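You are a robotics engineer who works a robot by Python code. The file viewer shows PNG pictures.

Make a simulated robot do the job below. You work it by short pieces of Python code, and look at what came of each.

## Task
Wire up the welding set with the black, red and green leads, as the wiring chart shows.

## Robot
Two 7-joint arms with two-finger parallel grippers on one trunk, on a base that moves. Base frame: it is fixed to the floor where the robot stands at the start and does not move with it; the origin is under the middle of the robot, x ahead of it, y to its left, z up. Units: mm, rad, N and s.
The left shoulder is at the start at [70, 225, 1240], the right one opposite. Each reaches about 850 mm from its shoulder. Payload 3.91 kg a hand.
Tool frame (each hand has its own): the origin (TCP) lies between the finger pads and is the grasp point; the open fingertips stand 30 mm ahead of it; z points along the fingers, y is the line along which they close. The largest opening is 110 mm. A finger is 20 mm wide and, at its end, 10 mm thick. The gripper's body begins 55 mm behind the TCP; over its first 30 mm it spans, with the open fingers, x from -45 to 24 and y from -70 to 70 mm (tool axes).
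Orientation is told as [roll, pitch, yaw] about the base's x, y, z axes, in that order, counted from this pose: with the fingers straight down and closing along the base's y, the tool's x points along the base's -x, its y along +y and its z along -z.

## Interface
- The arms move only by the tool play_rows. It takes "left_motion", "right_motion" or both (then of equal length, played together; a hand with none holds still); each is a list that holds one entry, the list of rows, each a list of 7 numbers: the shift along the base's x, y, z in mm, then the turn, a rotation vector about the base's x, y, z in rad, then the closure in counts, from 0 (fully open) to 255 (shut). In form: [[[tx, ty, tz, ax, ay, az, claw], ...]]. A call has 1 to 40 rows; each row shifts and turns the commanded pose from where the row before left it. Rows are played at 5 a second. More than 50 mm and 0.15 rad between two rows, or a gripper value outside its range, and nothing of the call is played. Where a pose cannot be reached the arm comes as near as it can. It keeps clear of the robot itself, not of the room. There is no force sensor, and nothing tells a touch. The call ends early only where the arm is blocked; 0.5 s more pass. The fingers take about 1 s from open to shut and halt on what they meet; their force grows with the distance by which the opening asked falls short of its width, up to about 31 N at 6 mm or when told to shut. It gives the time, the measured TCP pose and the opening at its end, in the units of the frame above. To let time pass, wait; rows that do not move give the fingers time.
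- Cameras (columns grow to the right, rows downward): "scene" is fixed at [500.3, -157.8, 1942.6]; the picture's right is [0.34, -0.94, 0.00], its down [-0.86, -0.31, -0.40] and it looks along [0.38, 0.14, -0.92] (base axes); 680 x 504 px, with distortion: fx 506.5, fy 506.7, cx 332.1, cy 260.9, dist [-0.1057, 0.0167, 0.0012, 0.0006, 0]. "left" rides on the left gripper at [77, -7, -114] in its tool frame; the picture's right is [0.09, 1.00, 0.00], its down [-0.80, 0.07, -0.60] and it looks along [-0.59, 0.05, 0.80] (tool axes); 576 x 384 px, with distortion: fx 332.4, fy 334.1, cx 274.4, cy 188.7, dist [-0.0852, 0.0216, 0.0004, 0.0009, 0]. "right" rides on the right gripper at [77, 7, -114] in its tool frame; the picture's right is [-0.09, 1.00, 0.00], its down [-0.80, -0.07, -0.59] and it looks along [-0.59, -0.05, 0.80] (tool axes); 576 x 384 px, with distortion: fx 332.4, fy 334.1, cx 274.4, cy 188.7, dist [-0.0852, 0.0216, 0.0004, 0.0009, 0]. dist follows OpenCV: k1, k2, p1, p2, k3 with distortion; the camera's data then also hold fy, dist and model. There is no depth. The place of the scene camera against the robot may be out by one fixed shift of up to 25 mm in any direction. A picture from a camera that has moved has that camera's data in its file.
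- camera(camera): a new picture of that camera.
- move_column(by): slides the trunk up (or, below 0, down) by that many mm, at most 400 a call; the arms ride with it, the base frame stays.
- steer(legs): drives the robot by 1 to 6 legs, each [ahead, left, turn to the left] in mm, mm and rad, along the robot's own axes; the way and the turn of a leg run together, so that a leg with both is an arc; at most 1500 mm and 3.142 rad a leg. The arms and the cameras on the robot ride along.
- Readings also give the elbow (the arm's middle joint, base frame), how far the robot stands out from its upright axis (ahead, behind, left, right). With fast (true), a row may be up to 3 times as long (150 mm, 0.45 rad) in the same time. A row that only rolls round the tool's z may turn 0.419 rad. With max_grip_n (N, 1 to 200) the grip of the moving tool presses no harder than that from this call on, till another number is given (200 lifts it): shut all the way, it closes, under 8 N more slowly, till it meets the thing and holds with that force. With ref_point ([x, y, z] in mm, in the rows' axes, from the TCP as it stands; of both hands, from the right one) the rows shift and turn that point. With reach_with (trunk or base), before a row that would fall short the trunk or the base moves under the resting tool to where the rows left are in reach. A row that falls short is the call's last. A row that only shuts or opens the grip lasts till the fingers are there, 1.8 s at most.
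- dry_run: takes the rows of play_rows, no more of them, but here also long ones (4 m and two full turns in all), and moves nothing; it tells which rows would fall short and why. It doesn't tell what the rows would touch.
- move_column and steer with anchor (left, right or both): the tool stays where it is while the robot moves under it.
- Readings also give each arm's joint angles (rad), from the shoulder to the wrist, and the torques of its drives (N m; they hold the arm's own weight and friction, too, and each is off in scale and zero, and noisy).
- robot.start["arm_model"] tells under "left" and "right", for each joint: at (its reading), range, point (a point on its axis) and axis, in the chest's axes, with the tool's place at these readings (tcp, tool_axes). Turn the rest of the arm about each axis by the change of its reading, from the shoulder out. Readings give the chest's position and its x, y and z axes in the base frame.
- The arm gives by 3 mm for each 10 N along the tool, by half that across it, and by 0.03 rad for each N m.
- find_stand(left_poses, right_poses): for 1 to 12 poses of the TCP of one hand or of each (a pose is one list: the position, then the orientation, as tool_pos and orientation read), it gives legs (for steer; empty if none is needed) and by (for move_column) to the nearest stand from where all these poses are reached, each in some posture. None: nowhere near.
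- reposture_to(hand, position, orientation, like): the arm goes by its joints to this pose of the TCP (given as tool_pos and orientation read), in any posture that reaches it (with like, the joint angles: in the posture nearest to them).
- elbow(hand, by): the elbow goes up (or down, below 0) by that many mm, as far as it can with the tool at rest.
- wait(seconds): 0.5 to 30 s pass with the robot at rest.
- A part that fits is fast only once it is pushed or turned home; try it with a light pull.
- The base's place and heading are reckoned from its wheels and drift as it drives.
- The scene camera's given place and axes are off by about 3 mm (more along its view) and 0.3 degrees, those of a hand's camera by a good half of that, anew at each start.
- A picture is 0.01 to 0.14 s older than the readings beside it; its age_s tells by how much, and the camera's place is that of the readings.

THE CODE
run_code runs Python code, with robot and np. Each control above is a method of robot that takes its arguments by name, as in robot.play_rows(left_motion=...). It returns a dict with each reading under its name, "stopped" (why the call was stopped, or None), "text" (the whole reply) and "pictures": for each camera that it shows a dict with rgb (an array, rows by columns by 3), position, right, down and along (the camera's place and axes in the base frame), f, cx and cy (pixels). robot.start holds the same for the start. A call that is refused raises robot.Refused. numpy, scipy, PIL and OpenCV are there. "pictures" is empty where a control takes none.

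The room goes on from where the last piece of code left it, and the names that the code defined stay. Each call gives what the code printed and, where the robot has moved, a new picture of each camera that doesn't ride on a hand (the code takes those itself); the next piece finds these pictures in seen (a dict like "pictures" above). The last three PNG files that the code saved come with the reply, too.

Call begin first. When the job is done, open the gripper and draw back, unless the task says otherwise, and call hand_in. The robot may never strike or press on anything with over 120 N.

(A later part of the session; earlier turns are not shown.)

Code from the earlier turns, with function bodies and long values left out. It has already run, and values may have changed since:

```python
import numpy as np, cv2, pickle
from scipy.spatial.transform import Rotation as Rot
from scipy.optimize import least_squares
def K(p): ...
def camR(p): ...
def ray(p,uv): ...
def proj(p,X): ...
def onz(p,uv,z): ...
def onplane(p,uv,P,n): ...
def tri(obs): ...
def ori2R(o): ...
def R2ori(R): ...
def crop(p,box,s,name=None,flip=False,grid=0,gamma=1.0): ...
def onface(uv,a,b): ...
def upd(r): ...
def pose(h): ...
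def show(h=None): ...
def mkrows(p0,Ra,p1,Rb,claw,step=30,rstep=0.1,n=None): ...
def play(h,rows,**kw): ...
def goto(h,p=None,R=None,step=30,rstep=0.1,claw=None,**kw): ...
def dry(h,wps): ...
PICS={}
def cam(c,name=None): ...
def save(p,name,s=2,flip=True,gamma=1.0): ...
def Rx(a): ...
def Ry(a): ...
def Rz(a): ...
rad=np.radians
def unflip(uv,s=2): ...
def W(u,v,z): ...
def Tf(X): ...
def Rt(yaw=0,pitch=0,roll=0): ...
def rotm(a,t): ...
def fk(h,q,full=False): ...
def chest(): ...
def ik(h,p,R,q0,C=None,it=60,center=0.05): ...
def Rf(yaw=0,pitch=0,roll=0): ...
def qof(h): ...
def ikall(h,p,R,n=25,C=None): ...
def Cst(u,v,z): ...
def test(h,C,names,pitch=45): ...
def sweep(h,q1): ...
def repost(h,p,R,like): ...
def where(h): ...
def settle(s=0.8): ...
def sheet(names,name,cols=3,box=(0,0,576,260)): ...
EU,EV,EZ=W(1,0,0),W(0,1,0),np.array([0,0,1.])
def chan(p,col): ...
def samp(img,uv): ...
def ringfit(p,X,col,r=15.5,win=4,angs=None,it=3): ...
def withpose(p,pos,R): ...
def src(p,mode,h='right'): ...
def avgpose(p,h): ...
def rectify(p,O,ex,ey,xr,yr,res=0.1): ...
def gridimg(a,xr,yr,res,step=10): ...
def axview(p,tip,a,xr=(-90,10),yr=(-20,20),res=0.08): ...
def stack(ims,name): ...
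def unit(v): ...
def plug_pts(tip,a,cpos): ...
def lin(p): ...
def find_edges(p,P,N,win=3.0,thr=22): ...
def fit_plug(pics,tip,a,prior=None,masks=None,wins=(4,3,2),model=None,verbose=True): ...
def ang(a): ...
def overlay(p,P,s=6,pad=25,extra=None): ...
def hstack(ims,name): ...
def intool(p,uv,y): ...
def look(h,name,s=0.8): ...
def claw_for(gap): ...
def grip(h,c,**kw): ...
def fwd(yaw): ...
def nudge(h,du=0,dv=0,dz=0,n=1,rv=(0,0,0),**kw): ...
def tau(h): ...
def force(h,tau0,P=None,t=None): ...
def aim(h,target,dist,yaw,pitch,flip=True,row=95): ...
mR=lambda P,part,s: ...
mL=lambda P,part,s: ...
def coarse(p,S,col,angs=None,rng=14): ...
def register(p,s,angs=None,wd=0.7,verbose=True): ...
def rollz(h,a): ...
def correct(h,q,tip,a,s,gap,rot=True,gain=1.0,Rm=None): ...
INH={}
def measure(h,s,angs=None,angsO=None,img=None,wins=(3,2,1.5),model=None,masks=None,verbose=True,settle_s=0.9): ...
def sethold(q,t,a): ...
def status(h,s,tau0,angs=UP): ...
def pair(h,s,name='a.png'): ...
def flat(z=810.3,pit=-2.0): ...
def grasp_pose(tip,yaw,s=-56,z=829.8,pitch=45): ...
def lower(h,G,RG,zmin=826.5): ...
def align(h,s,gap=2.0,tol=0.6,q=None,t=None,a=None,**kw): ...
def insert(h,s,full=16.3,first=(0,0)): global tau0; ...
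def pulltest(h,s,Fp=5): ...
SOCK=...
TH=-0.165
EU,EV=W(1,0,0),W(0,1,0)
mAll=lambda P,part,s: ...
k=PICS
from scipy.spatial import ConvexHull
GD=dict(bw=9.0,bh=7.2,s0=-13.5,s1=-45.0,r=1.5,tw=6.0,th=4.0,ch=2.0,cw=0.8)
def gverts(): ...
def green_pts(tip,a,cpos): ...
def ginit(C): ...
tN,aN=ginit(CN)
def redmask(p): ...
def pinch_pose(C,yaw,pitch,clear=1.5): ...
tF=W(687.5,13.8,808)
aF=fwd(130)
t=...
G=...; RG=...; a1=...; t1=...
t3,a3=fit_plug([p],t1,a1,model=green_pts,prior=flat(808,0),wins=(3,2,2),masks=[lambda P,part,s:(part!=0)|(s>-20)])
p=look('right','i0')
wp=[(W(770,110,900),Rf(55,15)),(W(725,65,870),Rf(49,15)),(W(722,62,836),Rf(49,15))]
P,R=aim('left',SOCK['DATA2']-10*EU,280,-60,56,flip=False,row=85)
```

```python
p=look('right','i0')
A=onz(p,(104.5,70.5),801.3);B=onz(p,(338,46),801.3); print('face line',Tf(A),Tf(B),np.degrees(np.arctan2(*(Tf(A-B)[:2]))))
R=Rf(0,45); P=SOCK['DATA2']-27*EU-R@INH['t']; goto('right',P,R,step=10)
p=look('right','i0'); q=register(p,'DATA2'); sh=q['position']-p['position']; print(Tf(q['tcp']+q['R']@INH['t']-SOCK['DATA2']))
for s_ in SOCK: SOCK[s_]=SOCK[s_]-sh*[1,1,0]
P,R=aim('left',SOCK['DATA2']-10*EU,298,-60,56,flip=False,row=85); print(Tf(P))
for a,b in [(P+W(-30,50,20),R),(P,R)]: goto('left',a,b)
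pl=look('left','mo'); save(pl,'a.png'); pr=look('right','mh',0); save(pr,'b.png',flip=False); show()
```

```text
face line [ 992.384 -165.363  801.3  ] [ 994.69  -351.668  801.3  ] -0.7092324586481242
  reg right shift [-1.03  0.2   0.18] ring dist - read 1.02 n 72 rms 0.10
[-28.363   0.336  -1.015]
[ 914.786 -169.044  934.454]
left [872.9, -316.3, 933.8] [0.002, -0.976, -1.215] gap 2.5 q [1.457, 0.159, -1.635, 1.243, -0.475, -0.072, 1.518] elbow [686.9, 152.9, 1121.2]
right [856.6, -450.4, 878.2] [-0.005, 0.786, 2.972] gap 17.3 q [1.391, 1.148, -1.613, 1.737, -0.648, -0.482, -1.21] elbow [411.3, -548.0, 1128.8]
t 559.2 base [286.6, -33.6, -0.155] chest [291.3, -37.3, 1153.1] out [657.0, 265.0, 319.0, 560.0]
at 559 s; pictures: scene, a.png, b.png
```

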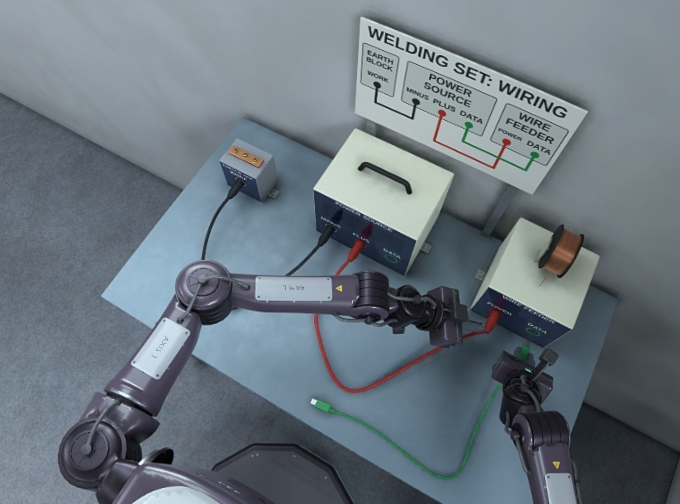

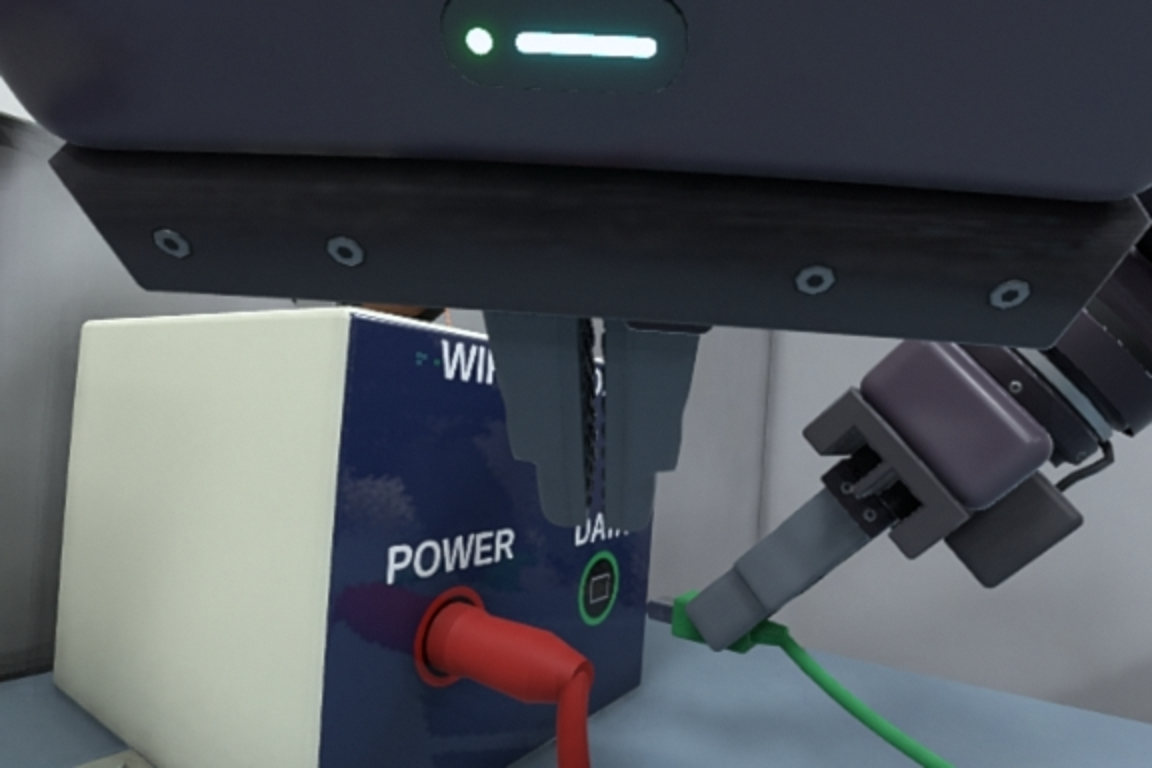

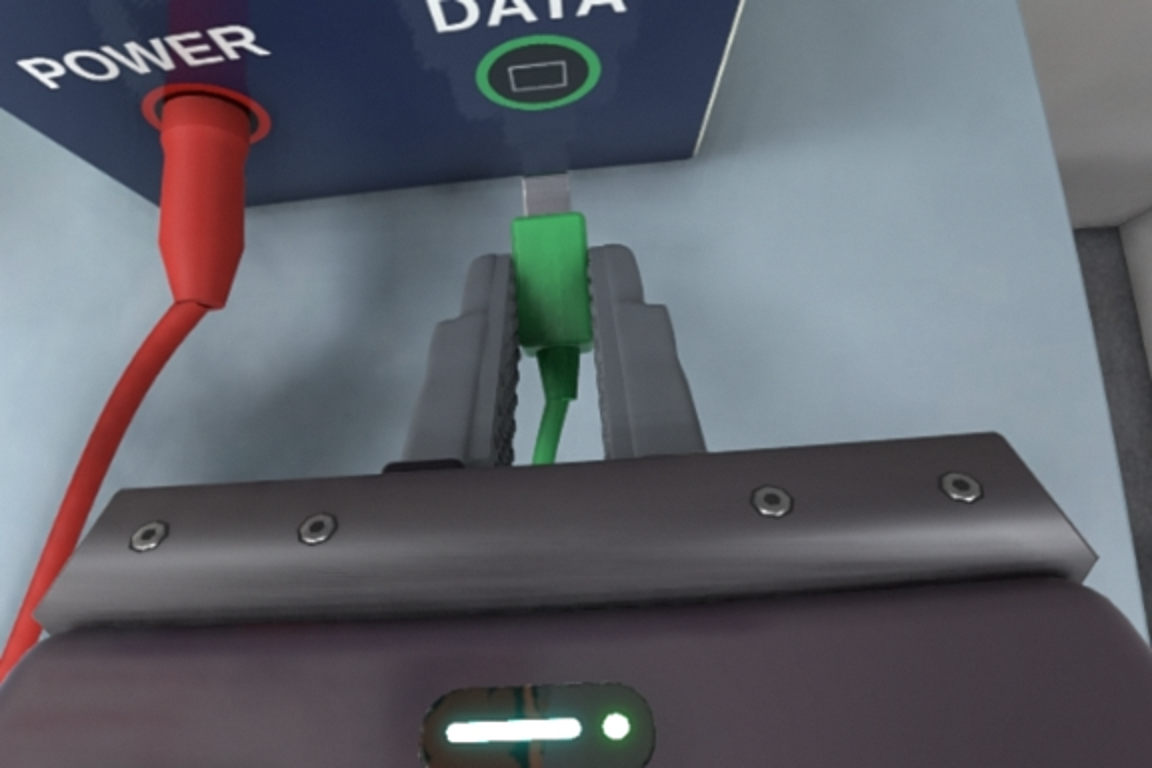

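```python
def green_pts(tip,a,cpos):
    y=unit(np.cross(EZ,a));z=np.cross(a,y);M=np.array([a,y,z]); vw=unit(tip-25*a-cpos); e1=unit(np.cross(vw,a));e2=np.cross(vw,e1)
    def pr(X): D=X-cpos; return np.c_[D@e1,D@e2]/(D@vw)[:,None]*np.linalg.norm(tip-cpos)
    V=[tip+v@M for v in gverts()]; H=[ConvexHull(pr(v)) for v in V]; P=[];N=[];part=[]; behind=(cpos-tip)@a<GD['s0']
    for j,(v,h) in enumerate(zip(V,H)):
        ids=h.vertices; q=pr(v)
        for i0,i1 in zip(ids,np.roll(ids,-1)):
            d=q[i1]-q[i0];L=np.linalg.norm(d)
            if L<2.5: continue
            n2=np.array([d[1],-d[0]])/L; m=max(1,int((L-1.0)/1.1)); across=abs(unit(v[i1]-v[i0])@a)<0.7
            for t in np.linspace(0.8/L,1-0.8/L,m):
                X=v[i0]+t*(v[i1]-v[i0]); x2=pr(X[None])[0]
                others=[o for o in range(3) if o!=j and not(j==0 and o==1 and behind)]
                if any((H[o].equations@np.r_[x2,1]).max()<1.0 for o in others): continue
                if j==2 and across: continue
                P.append(X);N.append(n2[0]*e1+n2[1]*e2);part.append(3 if(j==1 and across) else j)
    return np.array(P),np.array(N),np.array(part)
def facedir(p,v0,v1,u0,skip=()):
    vs=np.array([v for v in np.arange(v0,v1,2.) if not any(a<v<b for a,b in skip)])
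    P=np.array([W(u0,v,801.6) for v in vs]); e,d,ins=find_edges(p,P,np.tile(-EU,(len(P),1)),5); ok=np.isfinite(e[:,0])
    X=np.array([Tf(onz(p,u,801.6)) for u in e[ok]]); f=least_squares(lambda c:X[:,0]-c[0]-c[1]*(X[:,1]-X[:,1].mean()),[u0,0],loss='soft_l1',f_scale=0.2)
    print('face u %.1f normal yaw %.2f deg n %d'%(f.x[0],-np.degrees(f.x[1]),ok.sum())); return -f.x[1]
facedir(pr,-345,-215,992.5,skip=[(-316,-290)]); dth=facedir(PICS['i0'],-345,-215,992.5,skip=[(-316,-290)])
qr=register(pr,'DATA2');ql=register(pl,'DATA2',wd=0.3)
gH=lambda P,part,s:((part==0)&(s>-19))|(part==2)|(part==1)
def finger_mask(qh,qo):
    "outline points in the side picture that the near finger does not hide"
    def m(P,part,s):
        c=np.array(qo['position']); R=qh['R']; Pl=(P-qh['tcp'])@R; cl=(c-qh['tcp'])@R; sg=np.sign(cl[1]); ok=np.ones(len(P),bool)
        for yy in (8.6,19):
            t=(sg*yy-Pl[:,1])/(cl[1]-Pl[:,1]); X=Pl+t[:,None]*(cl-Pl)
            ok&=~((np.abs(X[:,0])<12)&(X[:,2]<31))
        return ok
    return m
t0=qr['tcp']+qr['R']@INH['t'];a0=qr['R']@INH['a']; print('pred',Tf(t0-SOCK['DATA2']),ang(a0))
t5,a5=fit_plug([qr,ql],t0,a0,model=green_pts,masks=[gH,finger_mask(qr,ql)],wins=(4,3,2,1.5)); print('fit',Tf(t5-SOCK['DATA2']),ang(a5))
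hstack([overlay(q,green_pts(t5,a5,q['position'])[0],s=s_,pad=14) for q,s_ in((qr,7),(ql,11))],'a.png')
```

```text
face u 993.8 normal yaw 0.74 deg n 52
face u 993.5 normal yaw 0.80 deg n 52
  reg right shift [-0.16  0.5  -0.13] ring dist - read -0.05 n 72 rms 0.10
  reg left shift [-1.12  2.11 -4.09] ring dist - read 4.20 n 72 rms 0.07
pred [-28.565   0.176  -0.559] [1.01 0.31]
  n 45 med|r| 0.72 bias by part [-0.2, 0.09, -1.23, None]
  n 48 med|r| 0.46 bias by part [-0.44, 0.56, -0.28, 0.35]
fit [-25.59   -0.241  -2.375] [0.06 0.25]
at 559 s; pictures: a.png
```

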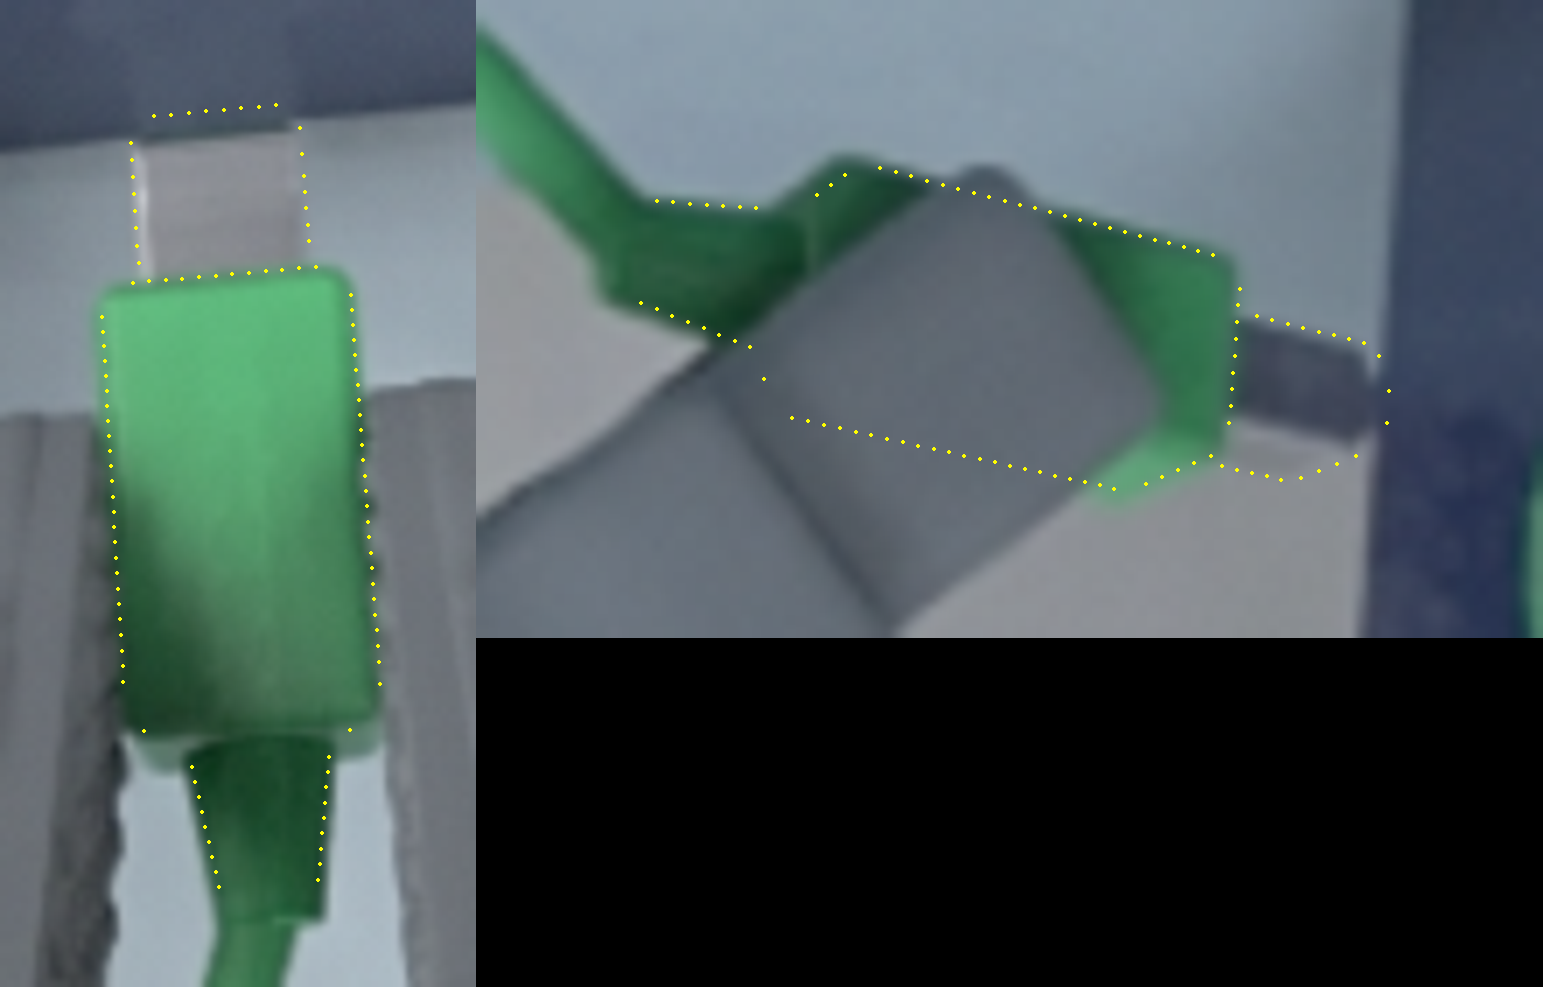

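```python
TH=TH+rad(0.77); EU,EV=W(1,0,0),W(0,1,0)
GD.update(c0=5.2,c1=3.3,cl=12.0)
def gverts():
    g=GD; B=[];T=[]
    dirs=[unit(d) for d in [(1,0,0),(0,1,0),(0,0,1),(1,1,0),(1,0,1),(0,1,1),(1,1,1)]]
    for sy in(1,-1):
        for sz in(1,-1):
            for sx,s in((1,g['s0']-g['r']),(-1,g['s1']+g['r'])):
                for d in dirs: B.append(np.array([s,sy*(g['bw']-g['r']),sz*(g['bh']-g['r'])])+g['r']*d*[sx,sy,sz])
            T+=[[g['s0'],sy*g['tw'],sz*g['th']],[-g['ch'],sy*g['tw'],sz*g['th']],[0,sy*(g['tw']-g['cw']),sz*(g['th']-g['ch'])]]
    th=np.radians(np.arange(0,360,15.)); C=[[s,r*np.cos(t),r*np.sin(t)] for s,r in((g['s1'],g['c0']),(g['s1']-g['cl'],g['c1'])) for t in th]
    return [np.array(B),np.array(T,float),np.array(C)]
def frame(a):
    y=unit(np.cross(EZ,a));return np.array([a,y,np.cross(a,y)])
def green_pts(tip,a,cpos,topo=False):
    M=frame(a); vw=unit(tip-25*a-cpos); e1=unit(np.cross(vw,a));e2=np.cross(vw,e1)
    def pr(X): D=X-cpos; return np.c_[D@e1,D@e2]/(D@vw)[:,None]*np.linalg.norm(tip-cpos)
    V=[tip+v@M for v in gverts()]; H=[ConvexHull(pr(v)) for v in V]; P=[];N=[];part=[];T=[]; behind=(cpos-tip)@a<GD['s0']; o0=np.cumsum([0]+[len(v) for v in V])
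    for j,(v,h) in enumerate(zip(V,H)):
        ids=h.vertices; q=pr(v)
        for i0,i1 in zip(ids,np.roll(ids,-1)):
            d=q[i1]-q[i0];L=np.linalg.norm(d)
            if L<2.5: continue
            n2=np.array([d[1],-d[0]])/L; m=max(1,int((L-1.0)/1.1)); across=abs(unit(v[i1]-v[i0])@a)<0.7
            for t in np.linspace(0.8/L,1-0.8/L,m):
                X=v[i0]+t*(v[i1]-v[i0]); x2=pr(X[None])[0]
                others=[o for o in range(3) if o!=j and not(j==0 and o==1 and behind)]
                if any((H[o].equations@np.r_[x2,1]).max()<1.0 for o in others): continue
                if j==2 and across: continue
                P.append(X);N.append(n2[0]*e1+n2[1]*e2);part.append(3 if(j==1 and across) else j);T.append((o0[j]+i0,o0[j]+i1,t))
    return (np.array(P),np.array(N),np.array(part))+((np.array(T),) if topo else ())
qr=register(pr,'DATA2');ql=register(pl,'DATA2',wd=0.3)
GD.update(bh=7.7,s0=-13.0,s1=-44.5,bw=8.8)
sets=[dict(pics=[qr,ql],t=t5-1.0*a5,a=a5,masks=[lambda P,part,s:((part==0)&((s>-19)|(s<-43)))|(part==2)|(part==1),finger_mask(qr,ql)],flat=False)]
for n,t,a in[('G0',tN,aN),('G3',tN,aN),('G4',tN,aN),('G0',tF,aF),('G1',tF,aF),('G4',tF,aF)]:
    t2,a2=fit_plug([k[n]],t,a,model=green_pts,prior=flat(808,0),wins=(3,2),verbose=False); sets.append(dict(pics=[k[n]],t=t2,a=a2,masks=[None],flat=True))
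keys=['bw','bh','s0','s1','tw','th','c0','c1']
for win in(3,2,1.5):
    D=[]
    for i,S in enumerate(sets):
        for p_,m in zip(S['pics'],S['masks']):
            P,N,part,T=green_pts(S['t'],S['a'],np.array(p_['position']),True); e,d,_=find_edges(p_,P,N,win); ok=np.isfinite(e[:,0])
            if m: ok&=m(P,part,(P-S['t'])@S['a'])
            D.append((i,p_,T[ok],e[ok],d[ok]))
    g0=np.array([GD[q] for q in keys])
    def unpack(x):
        GD.update(dict(zip(keys,g0+x[:8]))); return [(S['t']+x[8+5*i:11+5*i],unit(S['a']+frame(S['a'])[1]*x[11+5*i]+EZ*x[12+5*i])) for i,S in enumerate(sets)]
    def res(x):
        ps_=unpack(x); V=np.vstack(gverts()); out=[]
        for i,p_,T,e,d in D:
            L=V[T[:,0].astype(int)]*(1-T[:,2:])+V[T[:,1].astype(int)]*T[:,2:]; out.append(((proj(p_,ps_[i][0]+L@frame(ps_[i][1]))-e)*d).sum(1)*(2 if i==0 else 1))
        pr_=[np.r_[(t[2]-808)/0.3,a[2]/0.005] for (t,a),S in zip(ps_,sets) if S['flat']]
        return np.concatenate(out+pr_+[x[:8]/1.0])
    f=least_squares(res,np.zeros(8+5*len(sets)),loss='soft_l1',f_scale=0.4)
    for S,(t,a) in zip(sets,unpack(f.x)): S['t'],S['a']=t,a
    print({q:round(float(GD[q]),2) for q in keys},Tf(sets[0]['t']-SOCK['DATA2']),ang(sets[0]['a']))
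t5,a5=sets[0]['t'],sets[0]['a']
hstack([overlay(q,green_pts(t5,a5,q['position'])[0],s=s_,pad=14) for q,s_ in((qr,7),(ql,11))],'a.png')
```

```text
reg right shift [-0.14  0.52 -0.15] ring dist - read -0.08 n 72 rms 0.03
  reg left shift [-0.62  1.37 -4.32] ring dist - read 1.14 n 72 rms 0.05
{'bw': 8.77, 'bh': 7.69, 's0': -12.15, 's1': -43.88, 'tw': 5.63, 'th': 3.71, 'c0': 5.31, 'c1': 3.68} [-27.632   0.013  -2.402] [-0.92 -0.2 ]
{'bw': 8.78, 'bh': 7.68, 's0': -12.15, 's1': -43.72, 'tw': 5.6, 'th': 3.69, 'c0': 5.31, 'c1': 3.78} [-27.603  -0.019  -2.468] [-0.93 -0.23]
{'bw': 8.78, 'bh': 7.72, 's0': -12.13, 's1': -43.68, 'tw': 5.61, 'th': 3.81, 'c0': 5.35, 'c1': 3.78} [-27.65   -0.009  -2.354] [-0.92 -0.11]
at 559 s; pictures: a.png
```

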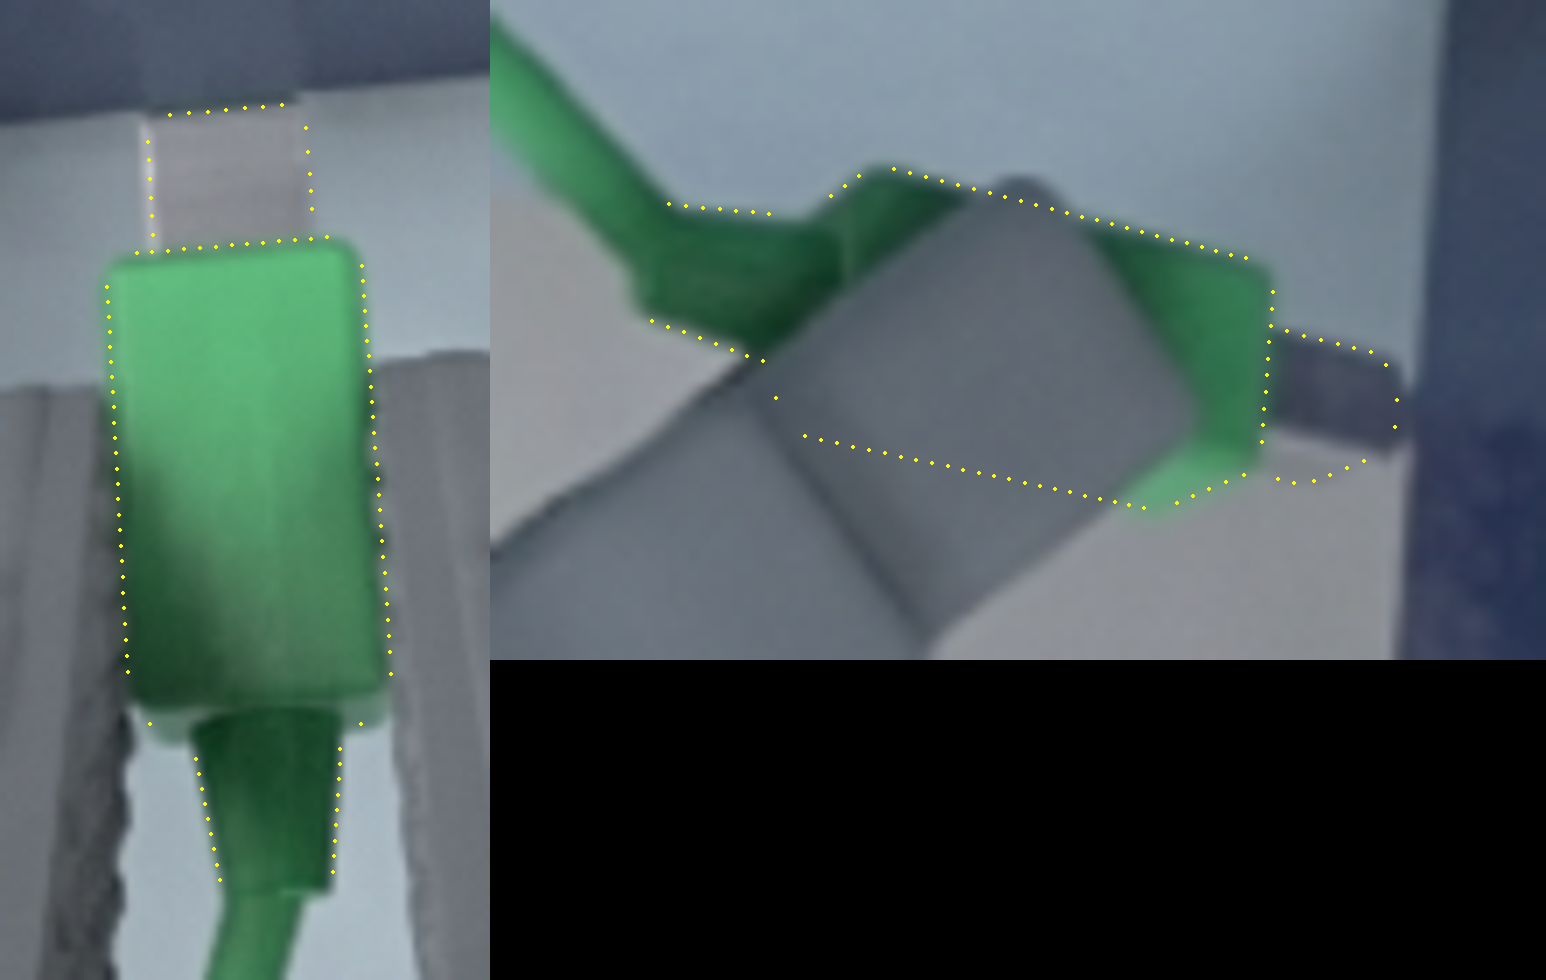

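```python
GD.update(s0=-13.1,s1=-44.7,ch=2.5,tw=5.8,th=3.9); t5=t5+1.0*a5
sethold(qr,t5,a5)
gH=lambda P,part,s:((part==0)&((s>-19)|(s<-43.5)))|(part==2)|(part==1)
def gmeasure(s,img='a.png',verbose=False,wins=(2.5,1.5)):
    ph=look('right','mh',0.9); po=look('left','mo',0)
    qh=register(ph,s,verbose=verbose); qo=register(po,s,wd=0.3,verbose=verbose)
    t0=qh['tcp']+qh['R']@INH['t'];a0=qh['R']@INH['a']; fm=finger_mask(qh,qo)
    t,a=fit_plug([qh,qo],t0,a0,model=green_pts,masks=[gH,lambda P,part,s_:fm(P,part,s_)&(part!=3)],wins=wins,verbose=verbose)
    print('pred',Tf(t0-SOCK[s]).round(2),ang(a0),'FIT',Tf(t-SOCK[s]).round(2),ang(a),'roll %.2f'%np.degrees(np.arcsin(qh['R'][2,1])))
    if img: hstack([overlay(q,green_pts(t,a,q['position'])[0],s=s_,pad=26,extra=SOCK[s][None]) for q,s_ in((qh,7),(qo,9))],img)
    return qh,qo,t,a
def fullrot(q,a,gain=1.0):
    y=-q['R'][:,1]; y=unit(y-(y@a)*a); M=np.array([a,y,np.cross(a,y)]).T; Mt=np.array([EU,EV,EZ]).T
    return Rot.from_rotvec(gain*Rot.from_matrix(Mt@M.T).as_rotvec()).as_matrix()
Rm=fullrot(qr,a5,0.9); print(np.degrees(Tf(Rot.from_matrix(Rm).as_rotvec())))
correct('right',qr,t5,a5,'DATA2',7.0,Rm=Rm)
qr,ql,t5,a5=gmeasure('DATA2',verbose=True)
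```

```text
in hand {'t': array([18.672, -0.15 , 51.074]), 'a': array([0.705, 0.001, 0.709])}
[-0.158 -0.101  0.83 ]
  reg right shift [ 0.23 -0.28 -0.54] ring dist - read -0.82 n 62 rms 0.03
  reg left shift [-0.56  1.37 -4.37] ring dist - read 0.99 n 63 rms 0.05
  n 54 med|r| 0.14 bias by part [-0.04, -0.17, -0.01, None]
  n 42 med|r| 0.17 bias by part [-0.13, -0.34, 0.21, None]
pred [-6.61  0.68 -0.1 ] [ 0.05 -0.06] FIT [-6.83  0.99  0.58] [0.4  0.72] roll 0.14
at 562 s; pictures: scene, a.png
```

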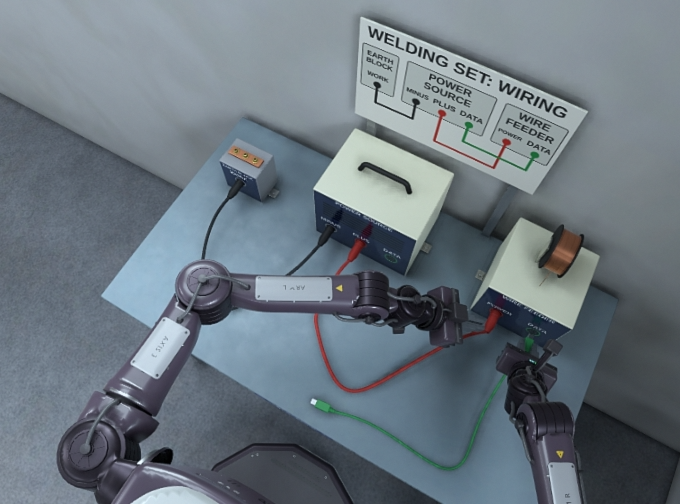

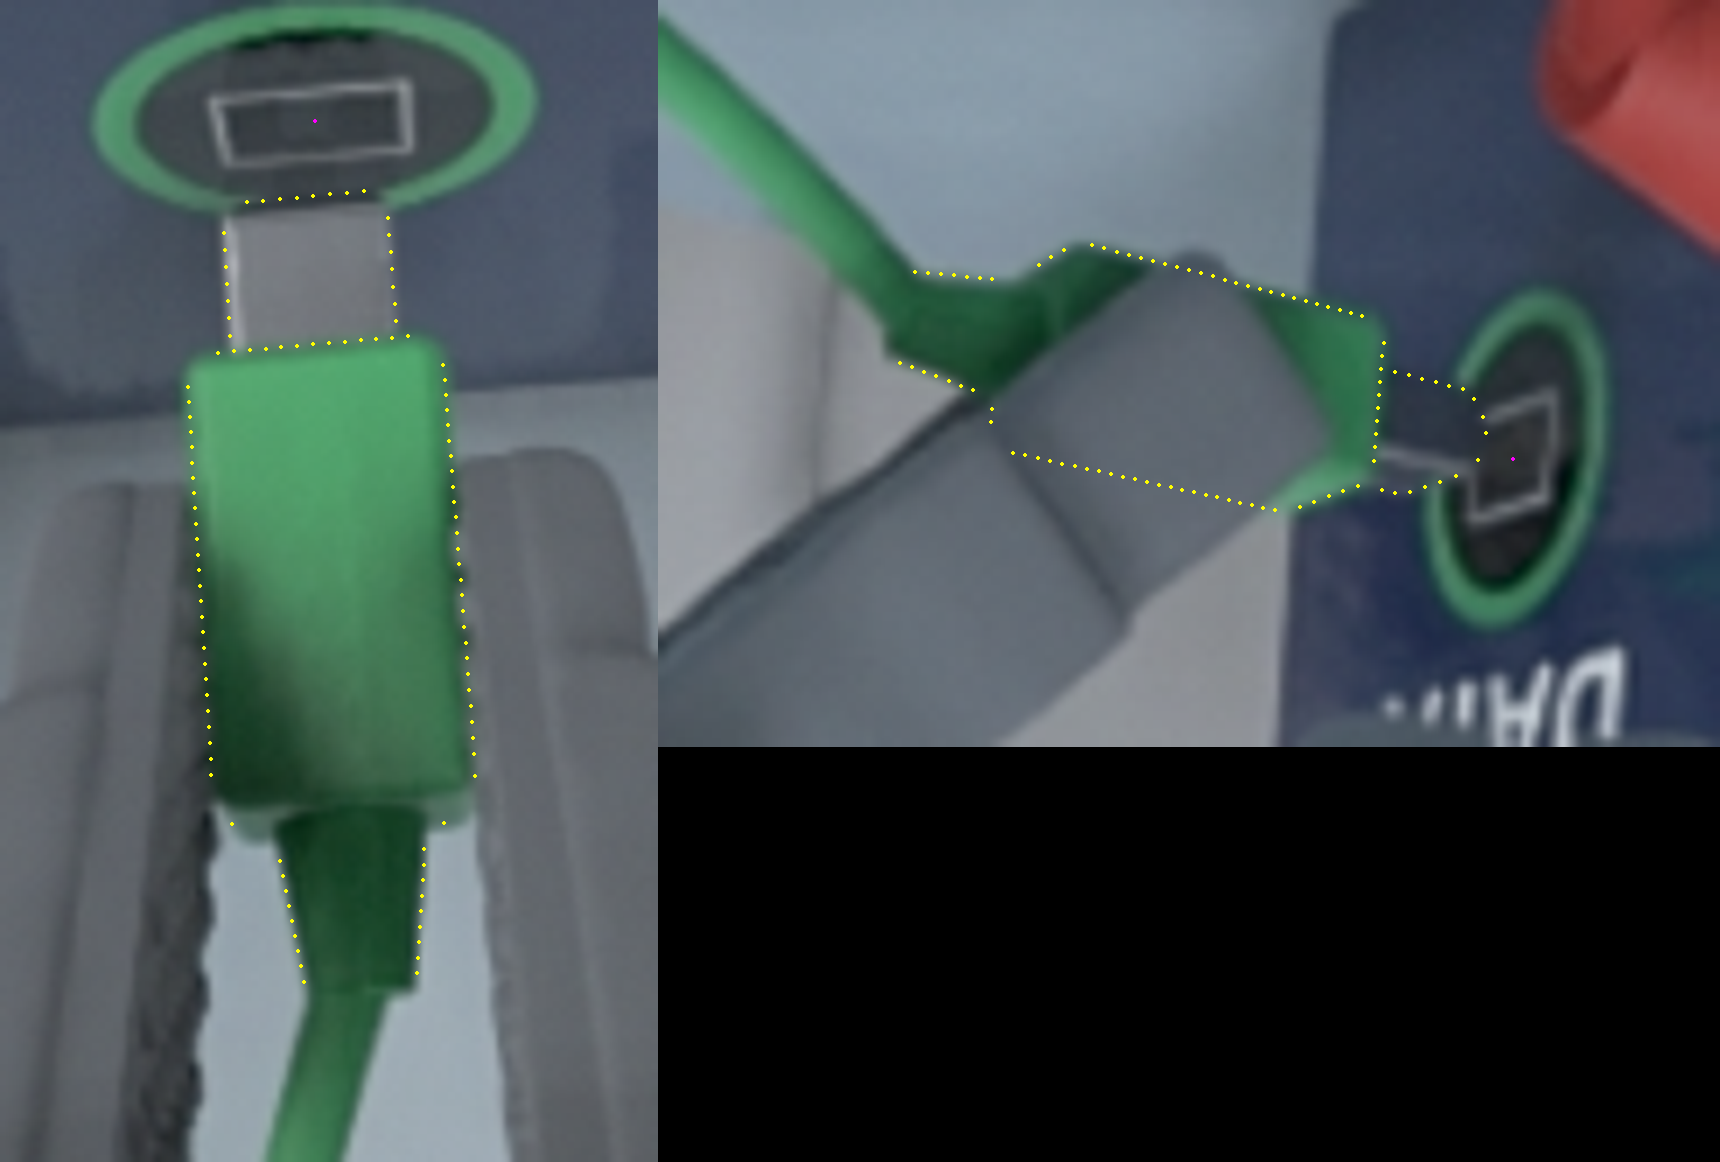

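```python
def galign(s,q,t,a,gap=1.5,tol=0.5,n=6):
    for i in range(n):
        tp=q['tcp']+q['R']@INH['t']; tm=(t+tp)/2
        correct('right',q,tm,a,s,gap,rot=False)
        q,qo,t,a=gmeasure(s); e=Tf((t+q['tcp']+q['R']@INH['t'])/2-SOCK[s])
        if abs(e[1])<tol and abs(e[2])<tol+0.1: break
    return q,t,a,e
qr,t5,a5,e=galign('DATA2',qr,t5,a5,gap=1.8); print(e)
```

```text
pred [-1.8   0.36 -0.29] [ 0.01 -0.03] FIT [-2.19  0.65  0.64] [0.36 0.65] roll 0.16
pred [-1.61 -0.23 -0.69] [ 0.03 -0.04] FIT [-1.89  0.07  0.03] [0.36 0.7 ] roll 0.12
[-1.751 -0.081 -0.328]
at 565 s; pictures: scene, a.png
```

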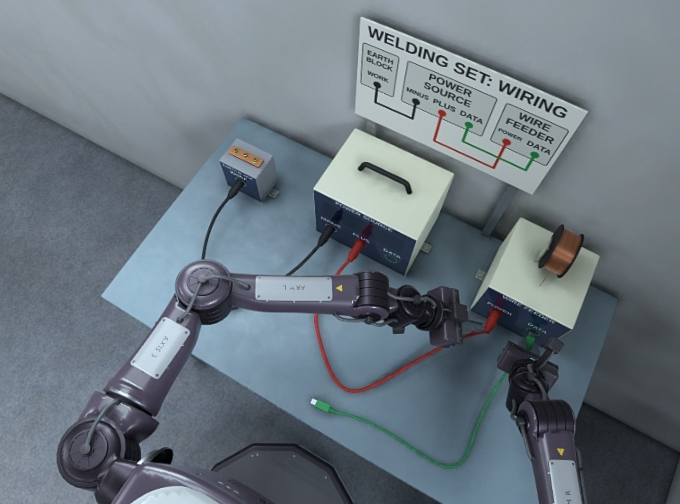

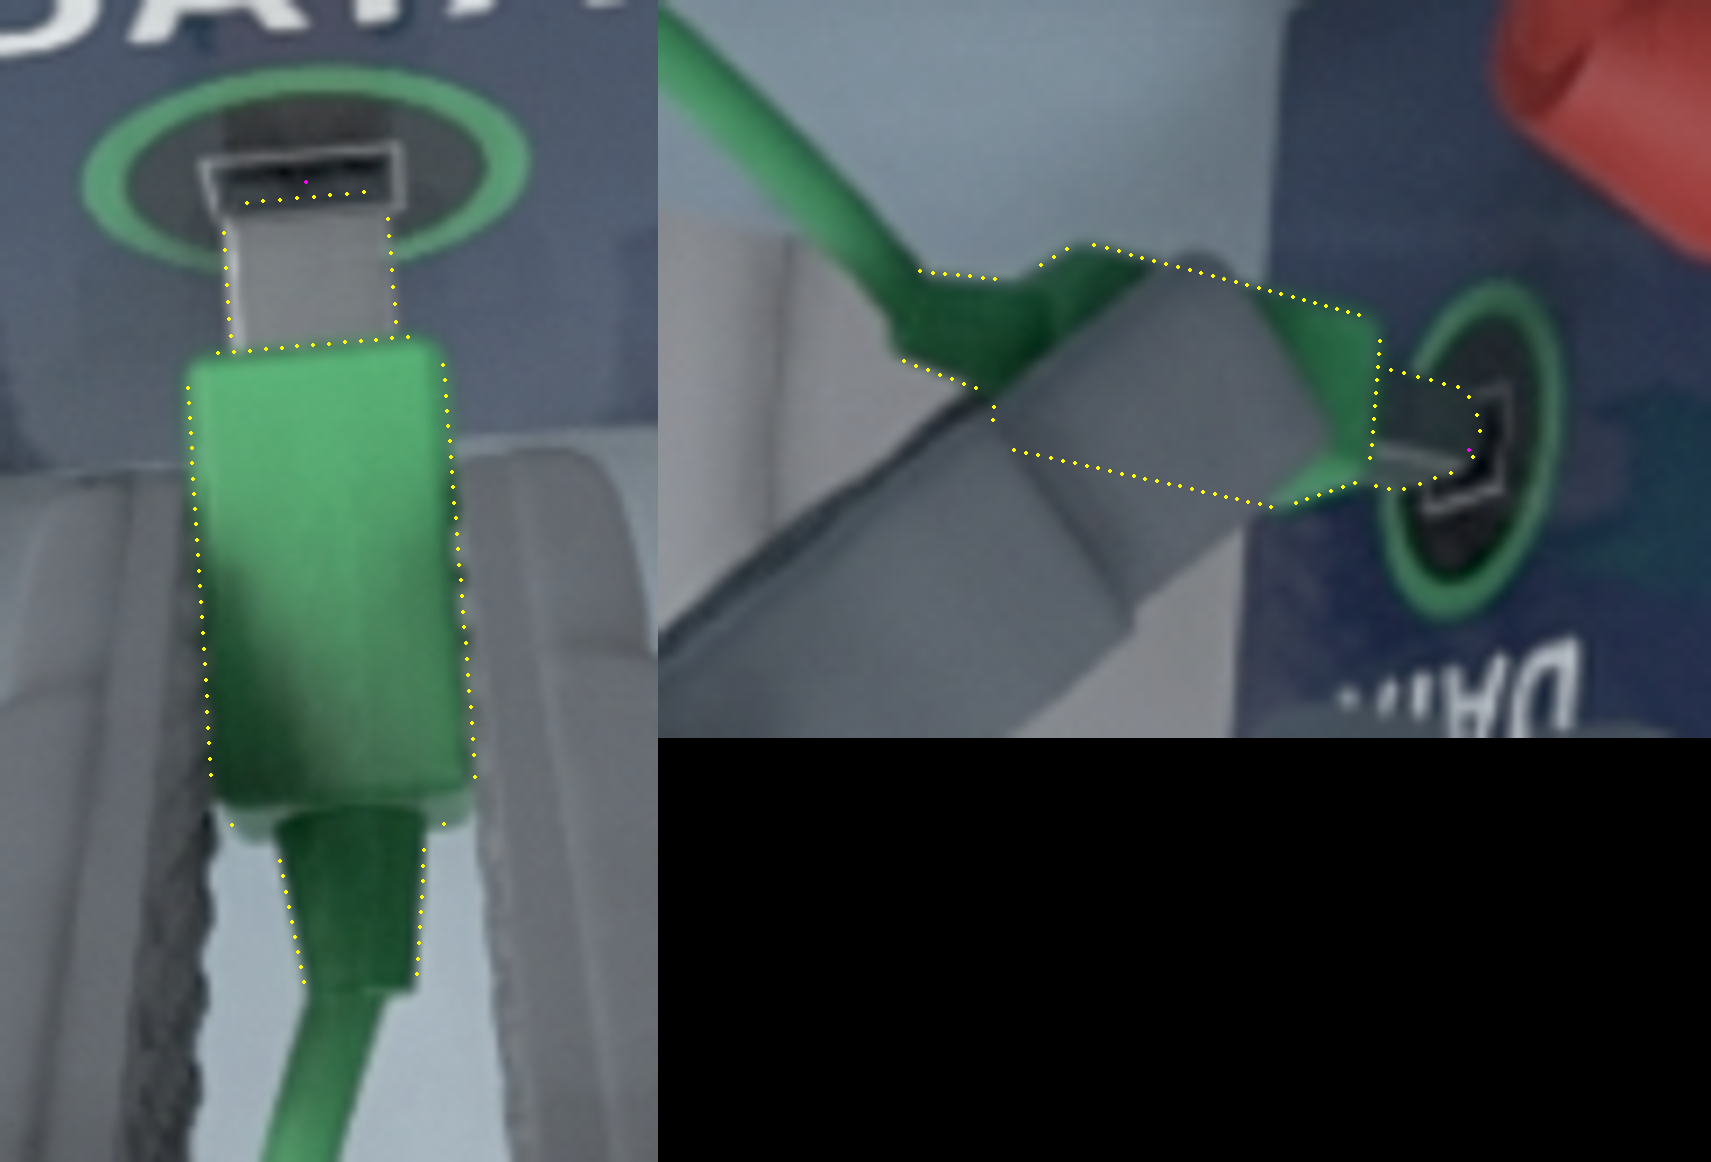

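```python
tau0=tau('right')
for i in range(6):
    nudge('right',2,0,0,n=2); e,F,q=status('right','DATA2',tau0)
    if np.linalg.norm(F)>10: break
pair('right','DATA2')
```

```text
tip [ 0.81 -0.69 -1.21] ang [ 0.01 -0.05] F [ 0.4  0.2 -0.1] tcp [ 940.4 -316.7  879.8] gap 17.3
tip [ 2.15 -0.69 -0.47] ang [0.07 0.05] F [-0.3  0.3  0.7] tcp [ 942.6 -317.7  880.6] gap 17.3
tip [ 3.16 -0.38 -0.37] ang [ 0.28 -0.05] F [-4.6  1.2  2.1] tcp [ 942.9 -317.   881. ] gap 17.3
tip [ 4.18 -0.38 -0.43] ang [ 0.2  -0.11] F [-6.   0.8  2.1] tcp [ 943.9 -316.8  880.8] gap 17.3
tip [ 6.8  -0.35 -0.28] ang [ 0.33 -0.19] F [-6.3  1.7  2. ] tcp [ 946.8 -317.3  880.8] gap 17.3
tip [ 7.8  -0.38 -0.22] ang [ 0.38 -0.21] F [-9.5  2.4  3.7] tcp [ 947.4 -317.8  881.3] gap 17.3
at 573 s; pictures: scene, a.png
```

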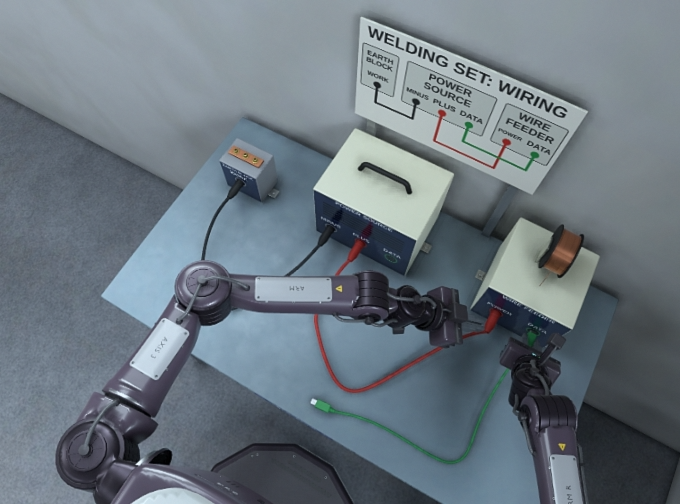

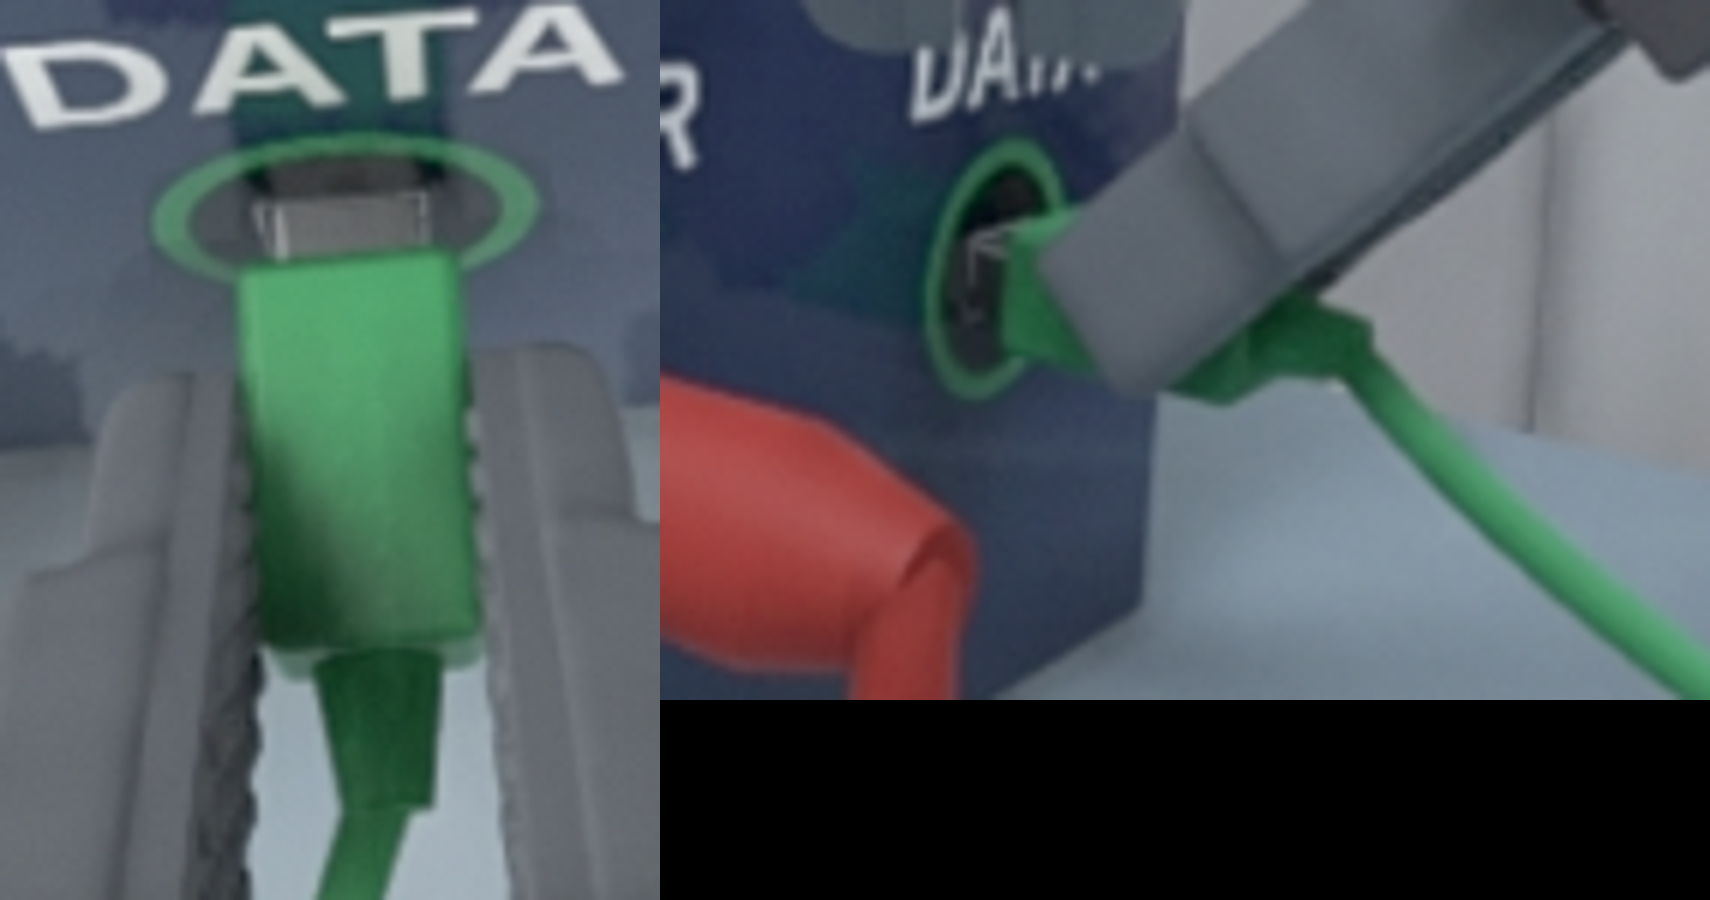

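```python
last=e[0]
nudge('right',0,0.3,0.3)
for i in range(12):
    nudge('right',1.5,0,0,n=2); e,F,q=status('right','DATA2',tau0)
    if e[0]>12 and e[0]-last<0.15 and -F[0]>19: print('home'); break
    if np.linalg.norm(F)>30: print('limit'); break
    last=e[0]
pair('right','DATA2')
```

```text
tip [ 8.49 -0.34 -0.29] ang [ 0.4  -0.38] F [-13.1   1.6   3.6] tcp [ 948.5 -316.8  881. ] gap 17.3
tip [ 9.34 -0.34 -0.5 ] ang [ 0.1  -0.41] F [-14.1   1.6   3.3] tcp [ 949.4 -317.   880.7] gap 17.3
tip [11.73 -0.34 -0.38] ang [ 0.   -0.38] F [-11.6   0.7   3. ] tcp [ 951.7 -316.9  881.1] gap 17.3
tip [13.38 -0.35 -0.52] ang [-0.11 -0.36] F [-11.7   0.7   2.6] tcp [ 953.3 -316.4  881.4] gap 17.3
tip [13.4  -0.3  -0.55] ang [ 0.08 -0.42] F [-14.5   2.    3.6] tcp [ 953.3 -316.5  881.5] gap 17.3
tip [13.35 -0.34 -0.5 ] ang [-0.13 -0.58] F [-20.    0.8   5.1] tcp [ 953.1 -317.2  881.1] gap 17.3
home
at 580 s; pictures: scene, a.png
```

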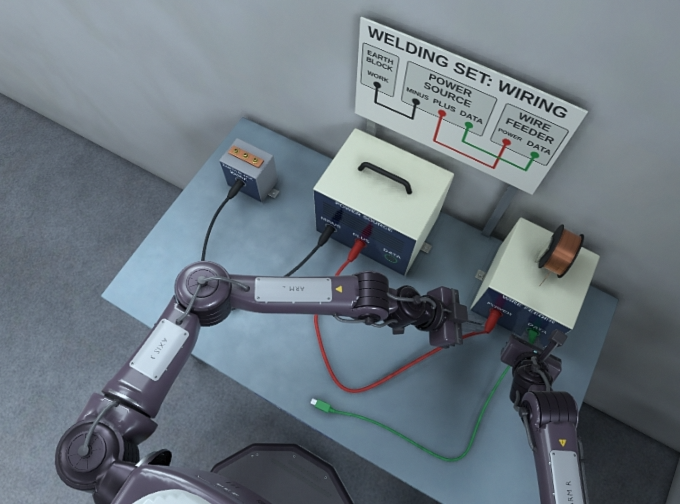

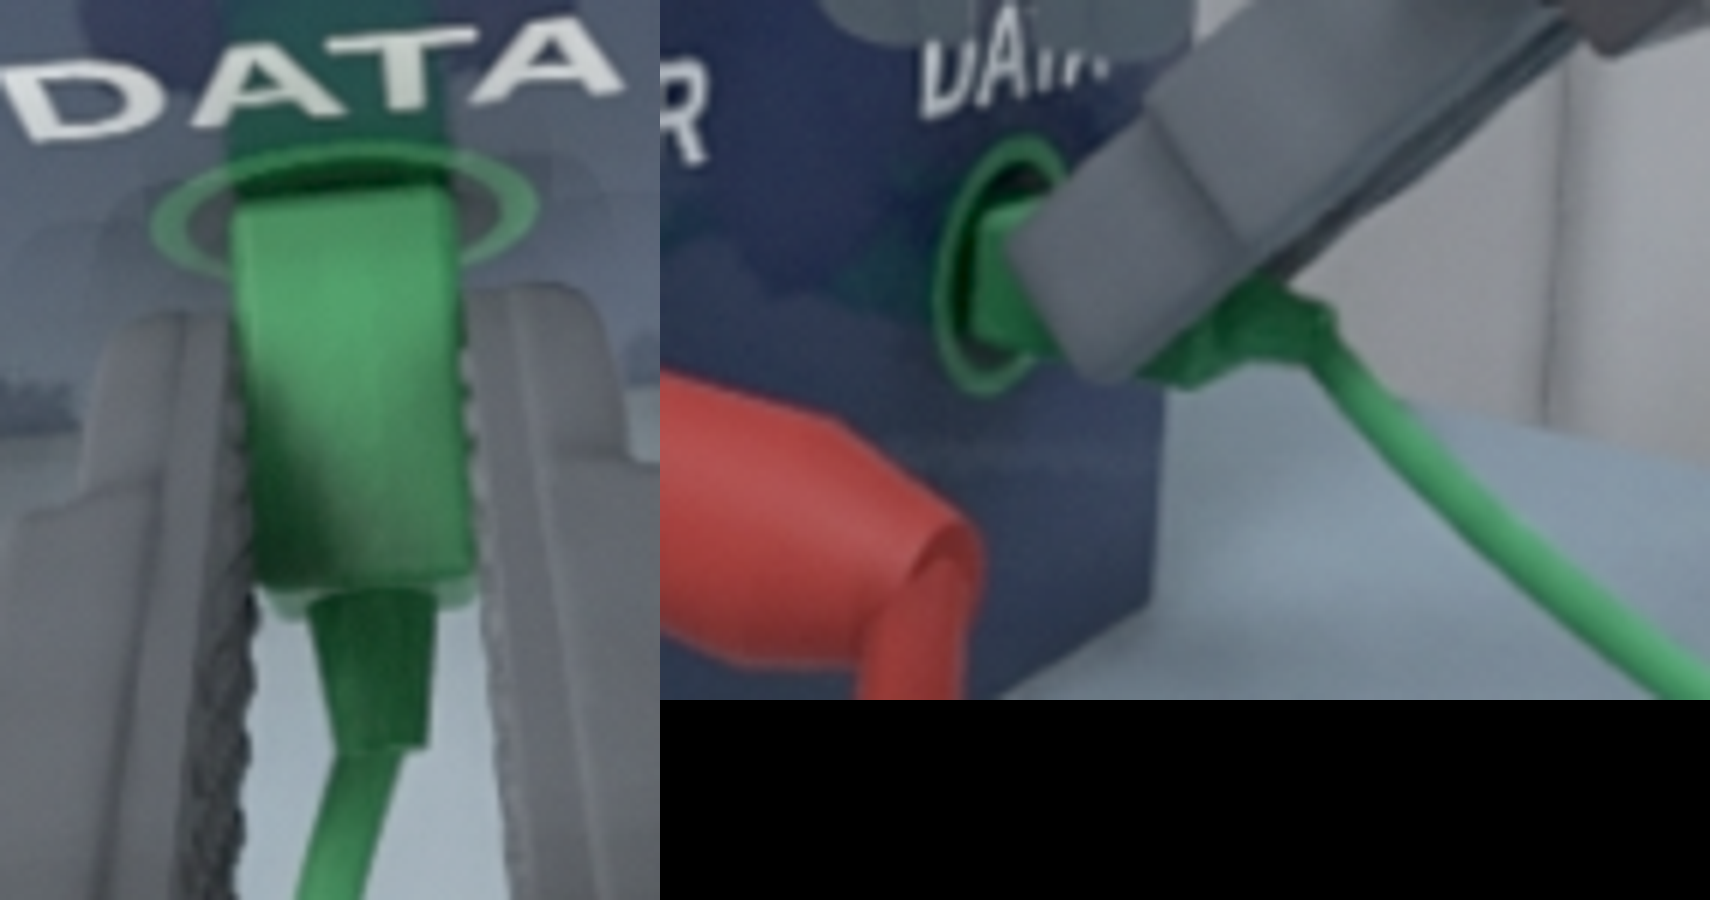

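```python
if pulltest('right','DATA2',Fp=4):
    grip('right',claw_for(34))
    nudge('right',-22,0,38,n=5)
    pl=look('left','d1'); save(pl,'a.png')
    goto('left',W(850,-30,990),Rt(-58,54))
    nudge('right',-50,0,45,n=4)
    goto('left',W(830,230,1000),Rt(-55,52))
    G,RG=grasp_pose(W(626.5,38,808),96,s=-46.5)
    wp=[(W(740,-170,950),Rf(55,45)),(G+[0,0,45],RG)]
    t=dry('right',wp+[(G,RG),(G+[0,0,70],RG),(W(760,30,910),Rf(50,45)),(W(900,43,885),Rf(0,45)),(W(960,43,881),Rf(0,45))]);print(t)
    if 'short' not in t:
        for a,b in wp: goto('right',a,b)
        p=look('right','h0'); save(p,'b.png',flip=False)
```

```text
tip [13.4  -0.33 -0.58] ang [-0.14 -0.59] F [-19.    0.6   4.7] tcp [ 953.1 -317.2  881.2] gap 17.3
tip [13.39 -0.34 -0.52] ang [-0.18 -0.47] F [-12.1   0.9   2.6] tcp [ 953.1 -317.1  881.1] gap 17.3
tip [13.39 -0.31 -0.44] ang [-0.14 -0.13] F [-1.8  0.5  0.1] tcp [ 952.4 -316.9  880.9] gap 17.3
tip [13.48 -0.3  -0.63] ang [-0.09 -0.04] F [ 1.9  1.5 -0.4] tcp [ 952.9 -317.   880.3] gap 17.3
tip [13.42 -0.3  -0.52] ang [0.   0.07] F [ 3.2  2.3 -0.3] tcp [ 953.1 -316.8  880.6] gap 17.3
tip [13.39 -0.31 -0.55] ang [-0.06  0.19] F [ 6.8  1.9 -1.2] tcp [ 953.2 -316.9  880.5] gap 17.3
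held True
tip [13.31 -0.35 -0.42] ang [-0.09  0.07] F [1.5 1.9 0.5] tcp [ 953.1 -316.9  880.9] gap 17.3
gap 33.7
every row is in reach
goto err right [ 0.65  -0.023  3.9  ] [-0.003 -0.002  0.004]
goto err right [ 1.822  0.574 -4.6  ] [-0.003 -0.001 -0.005]
at 603 s; pictures: scene, a.png, b.png
```

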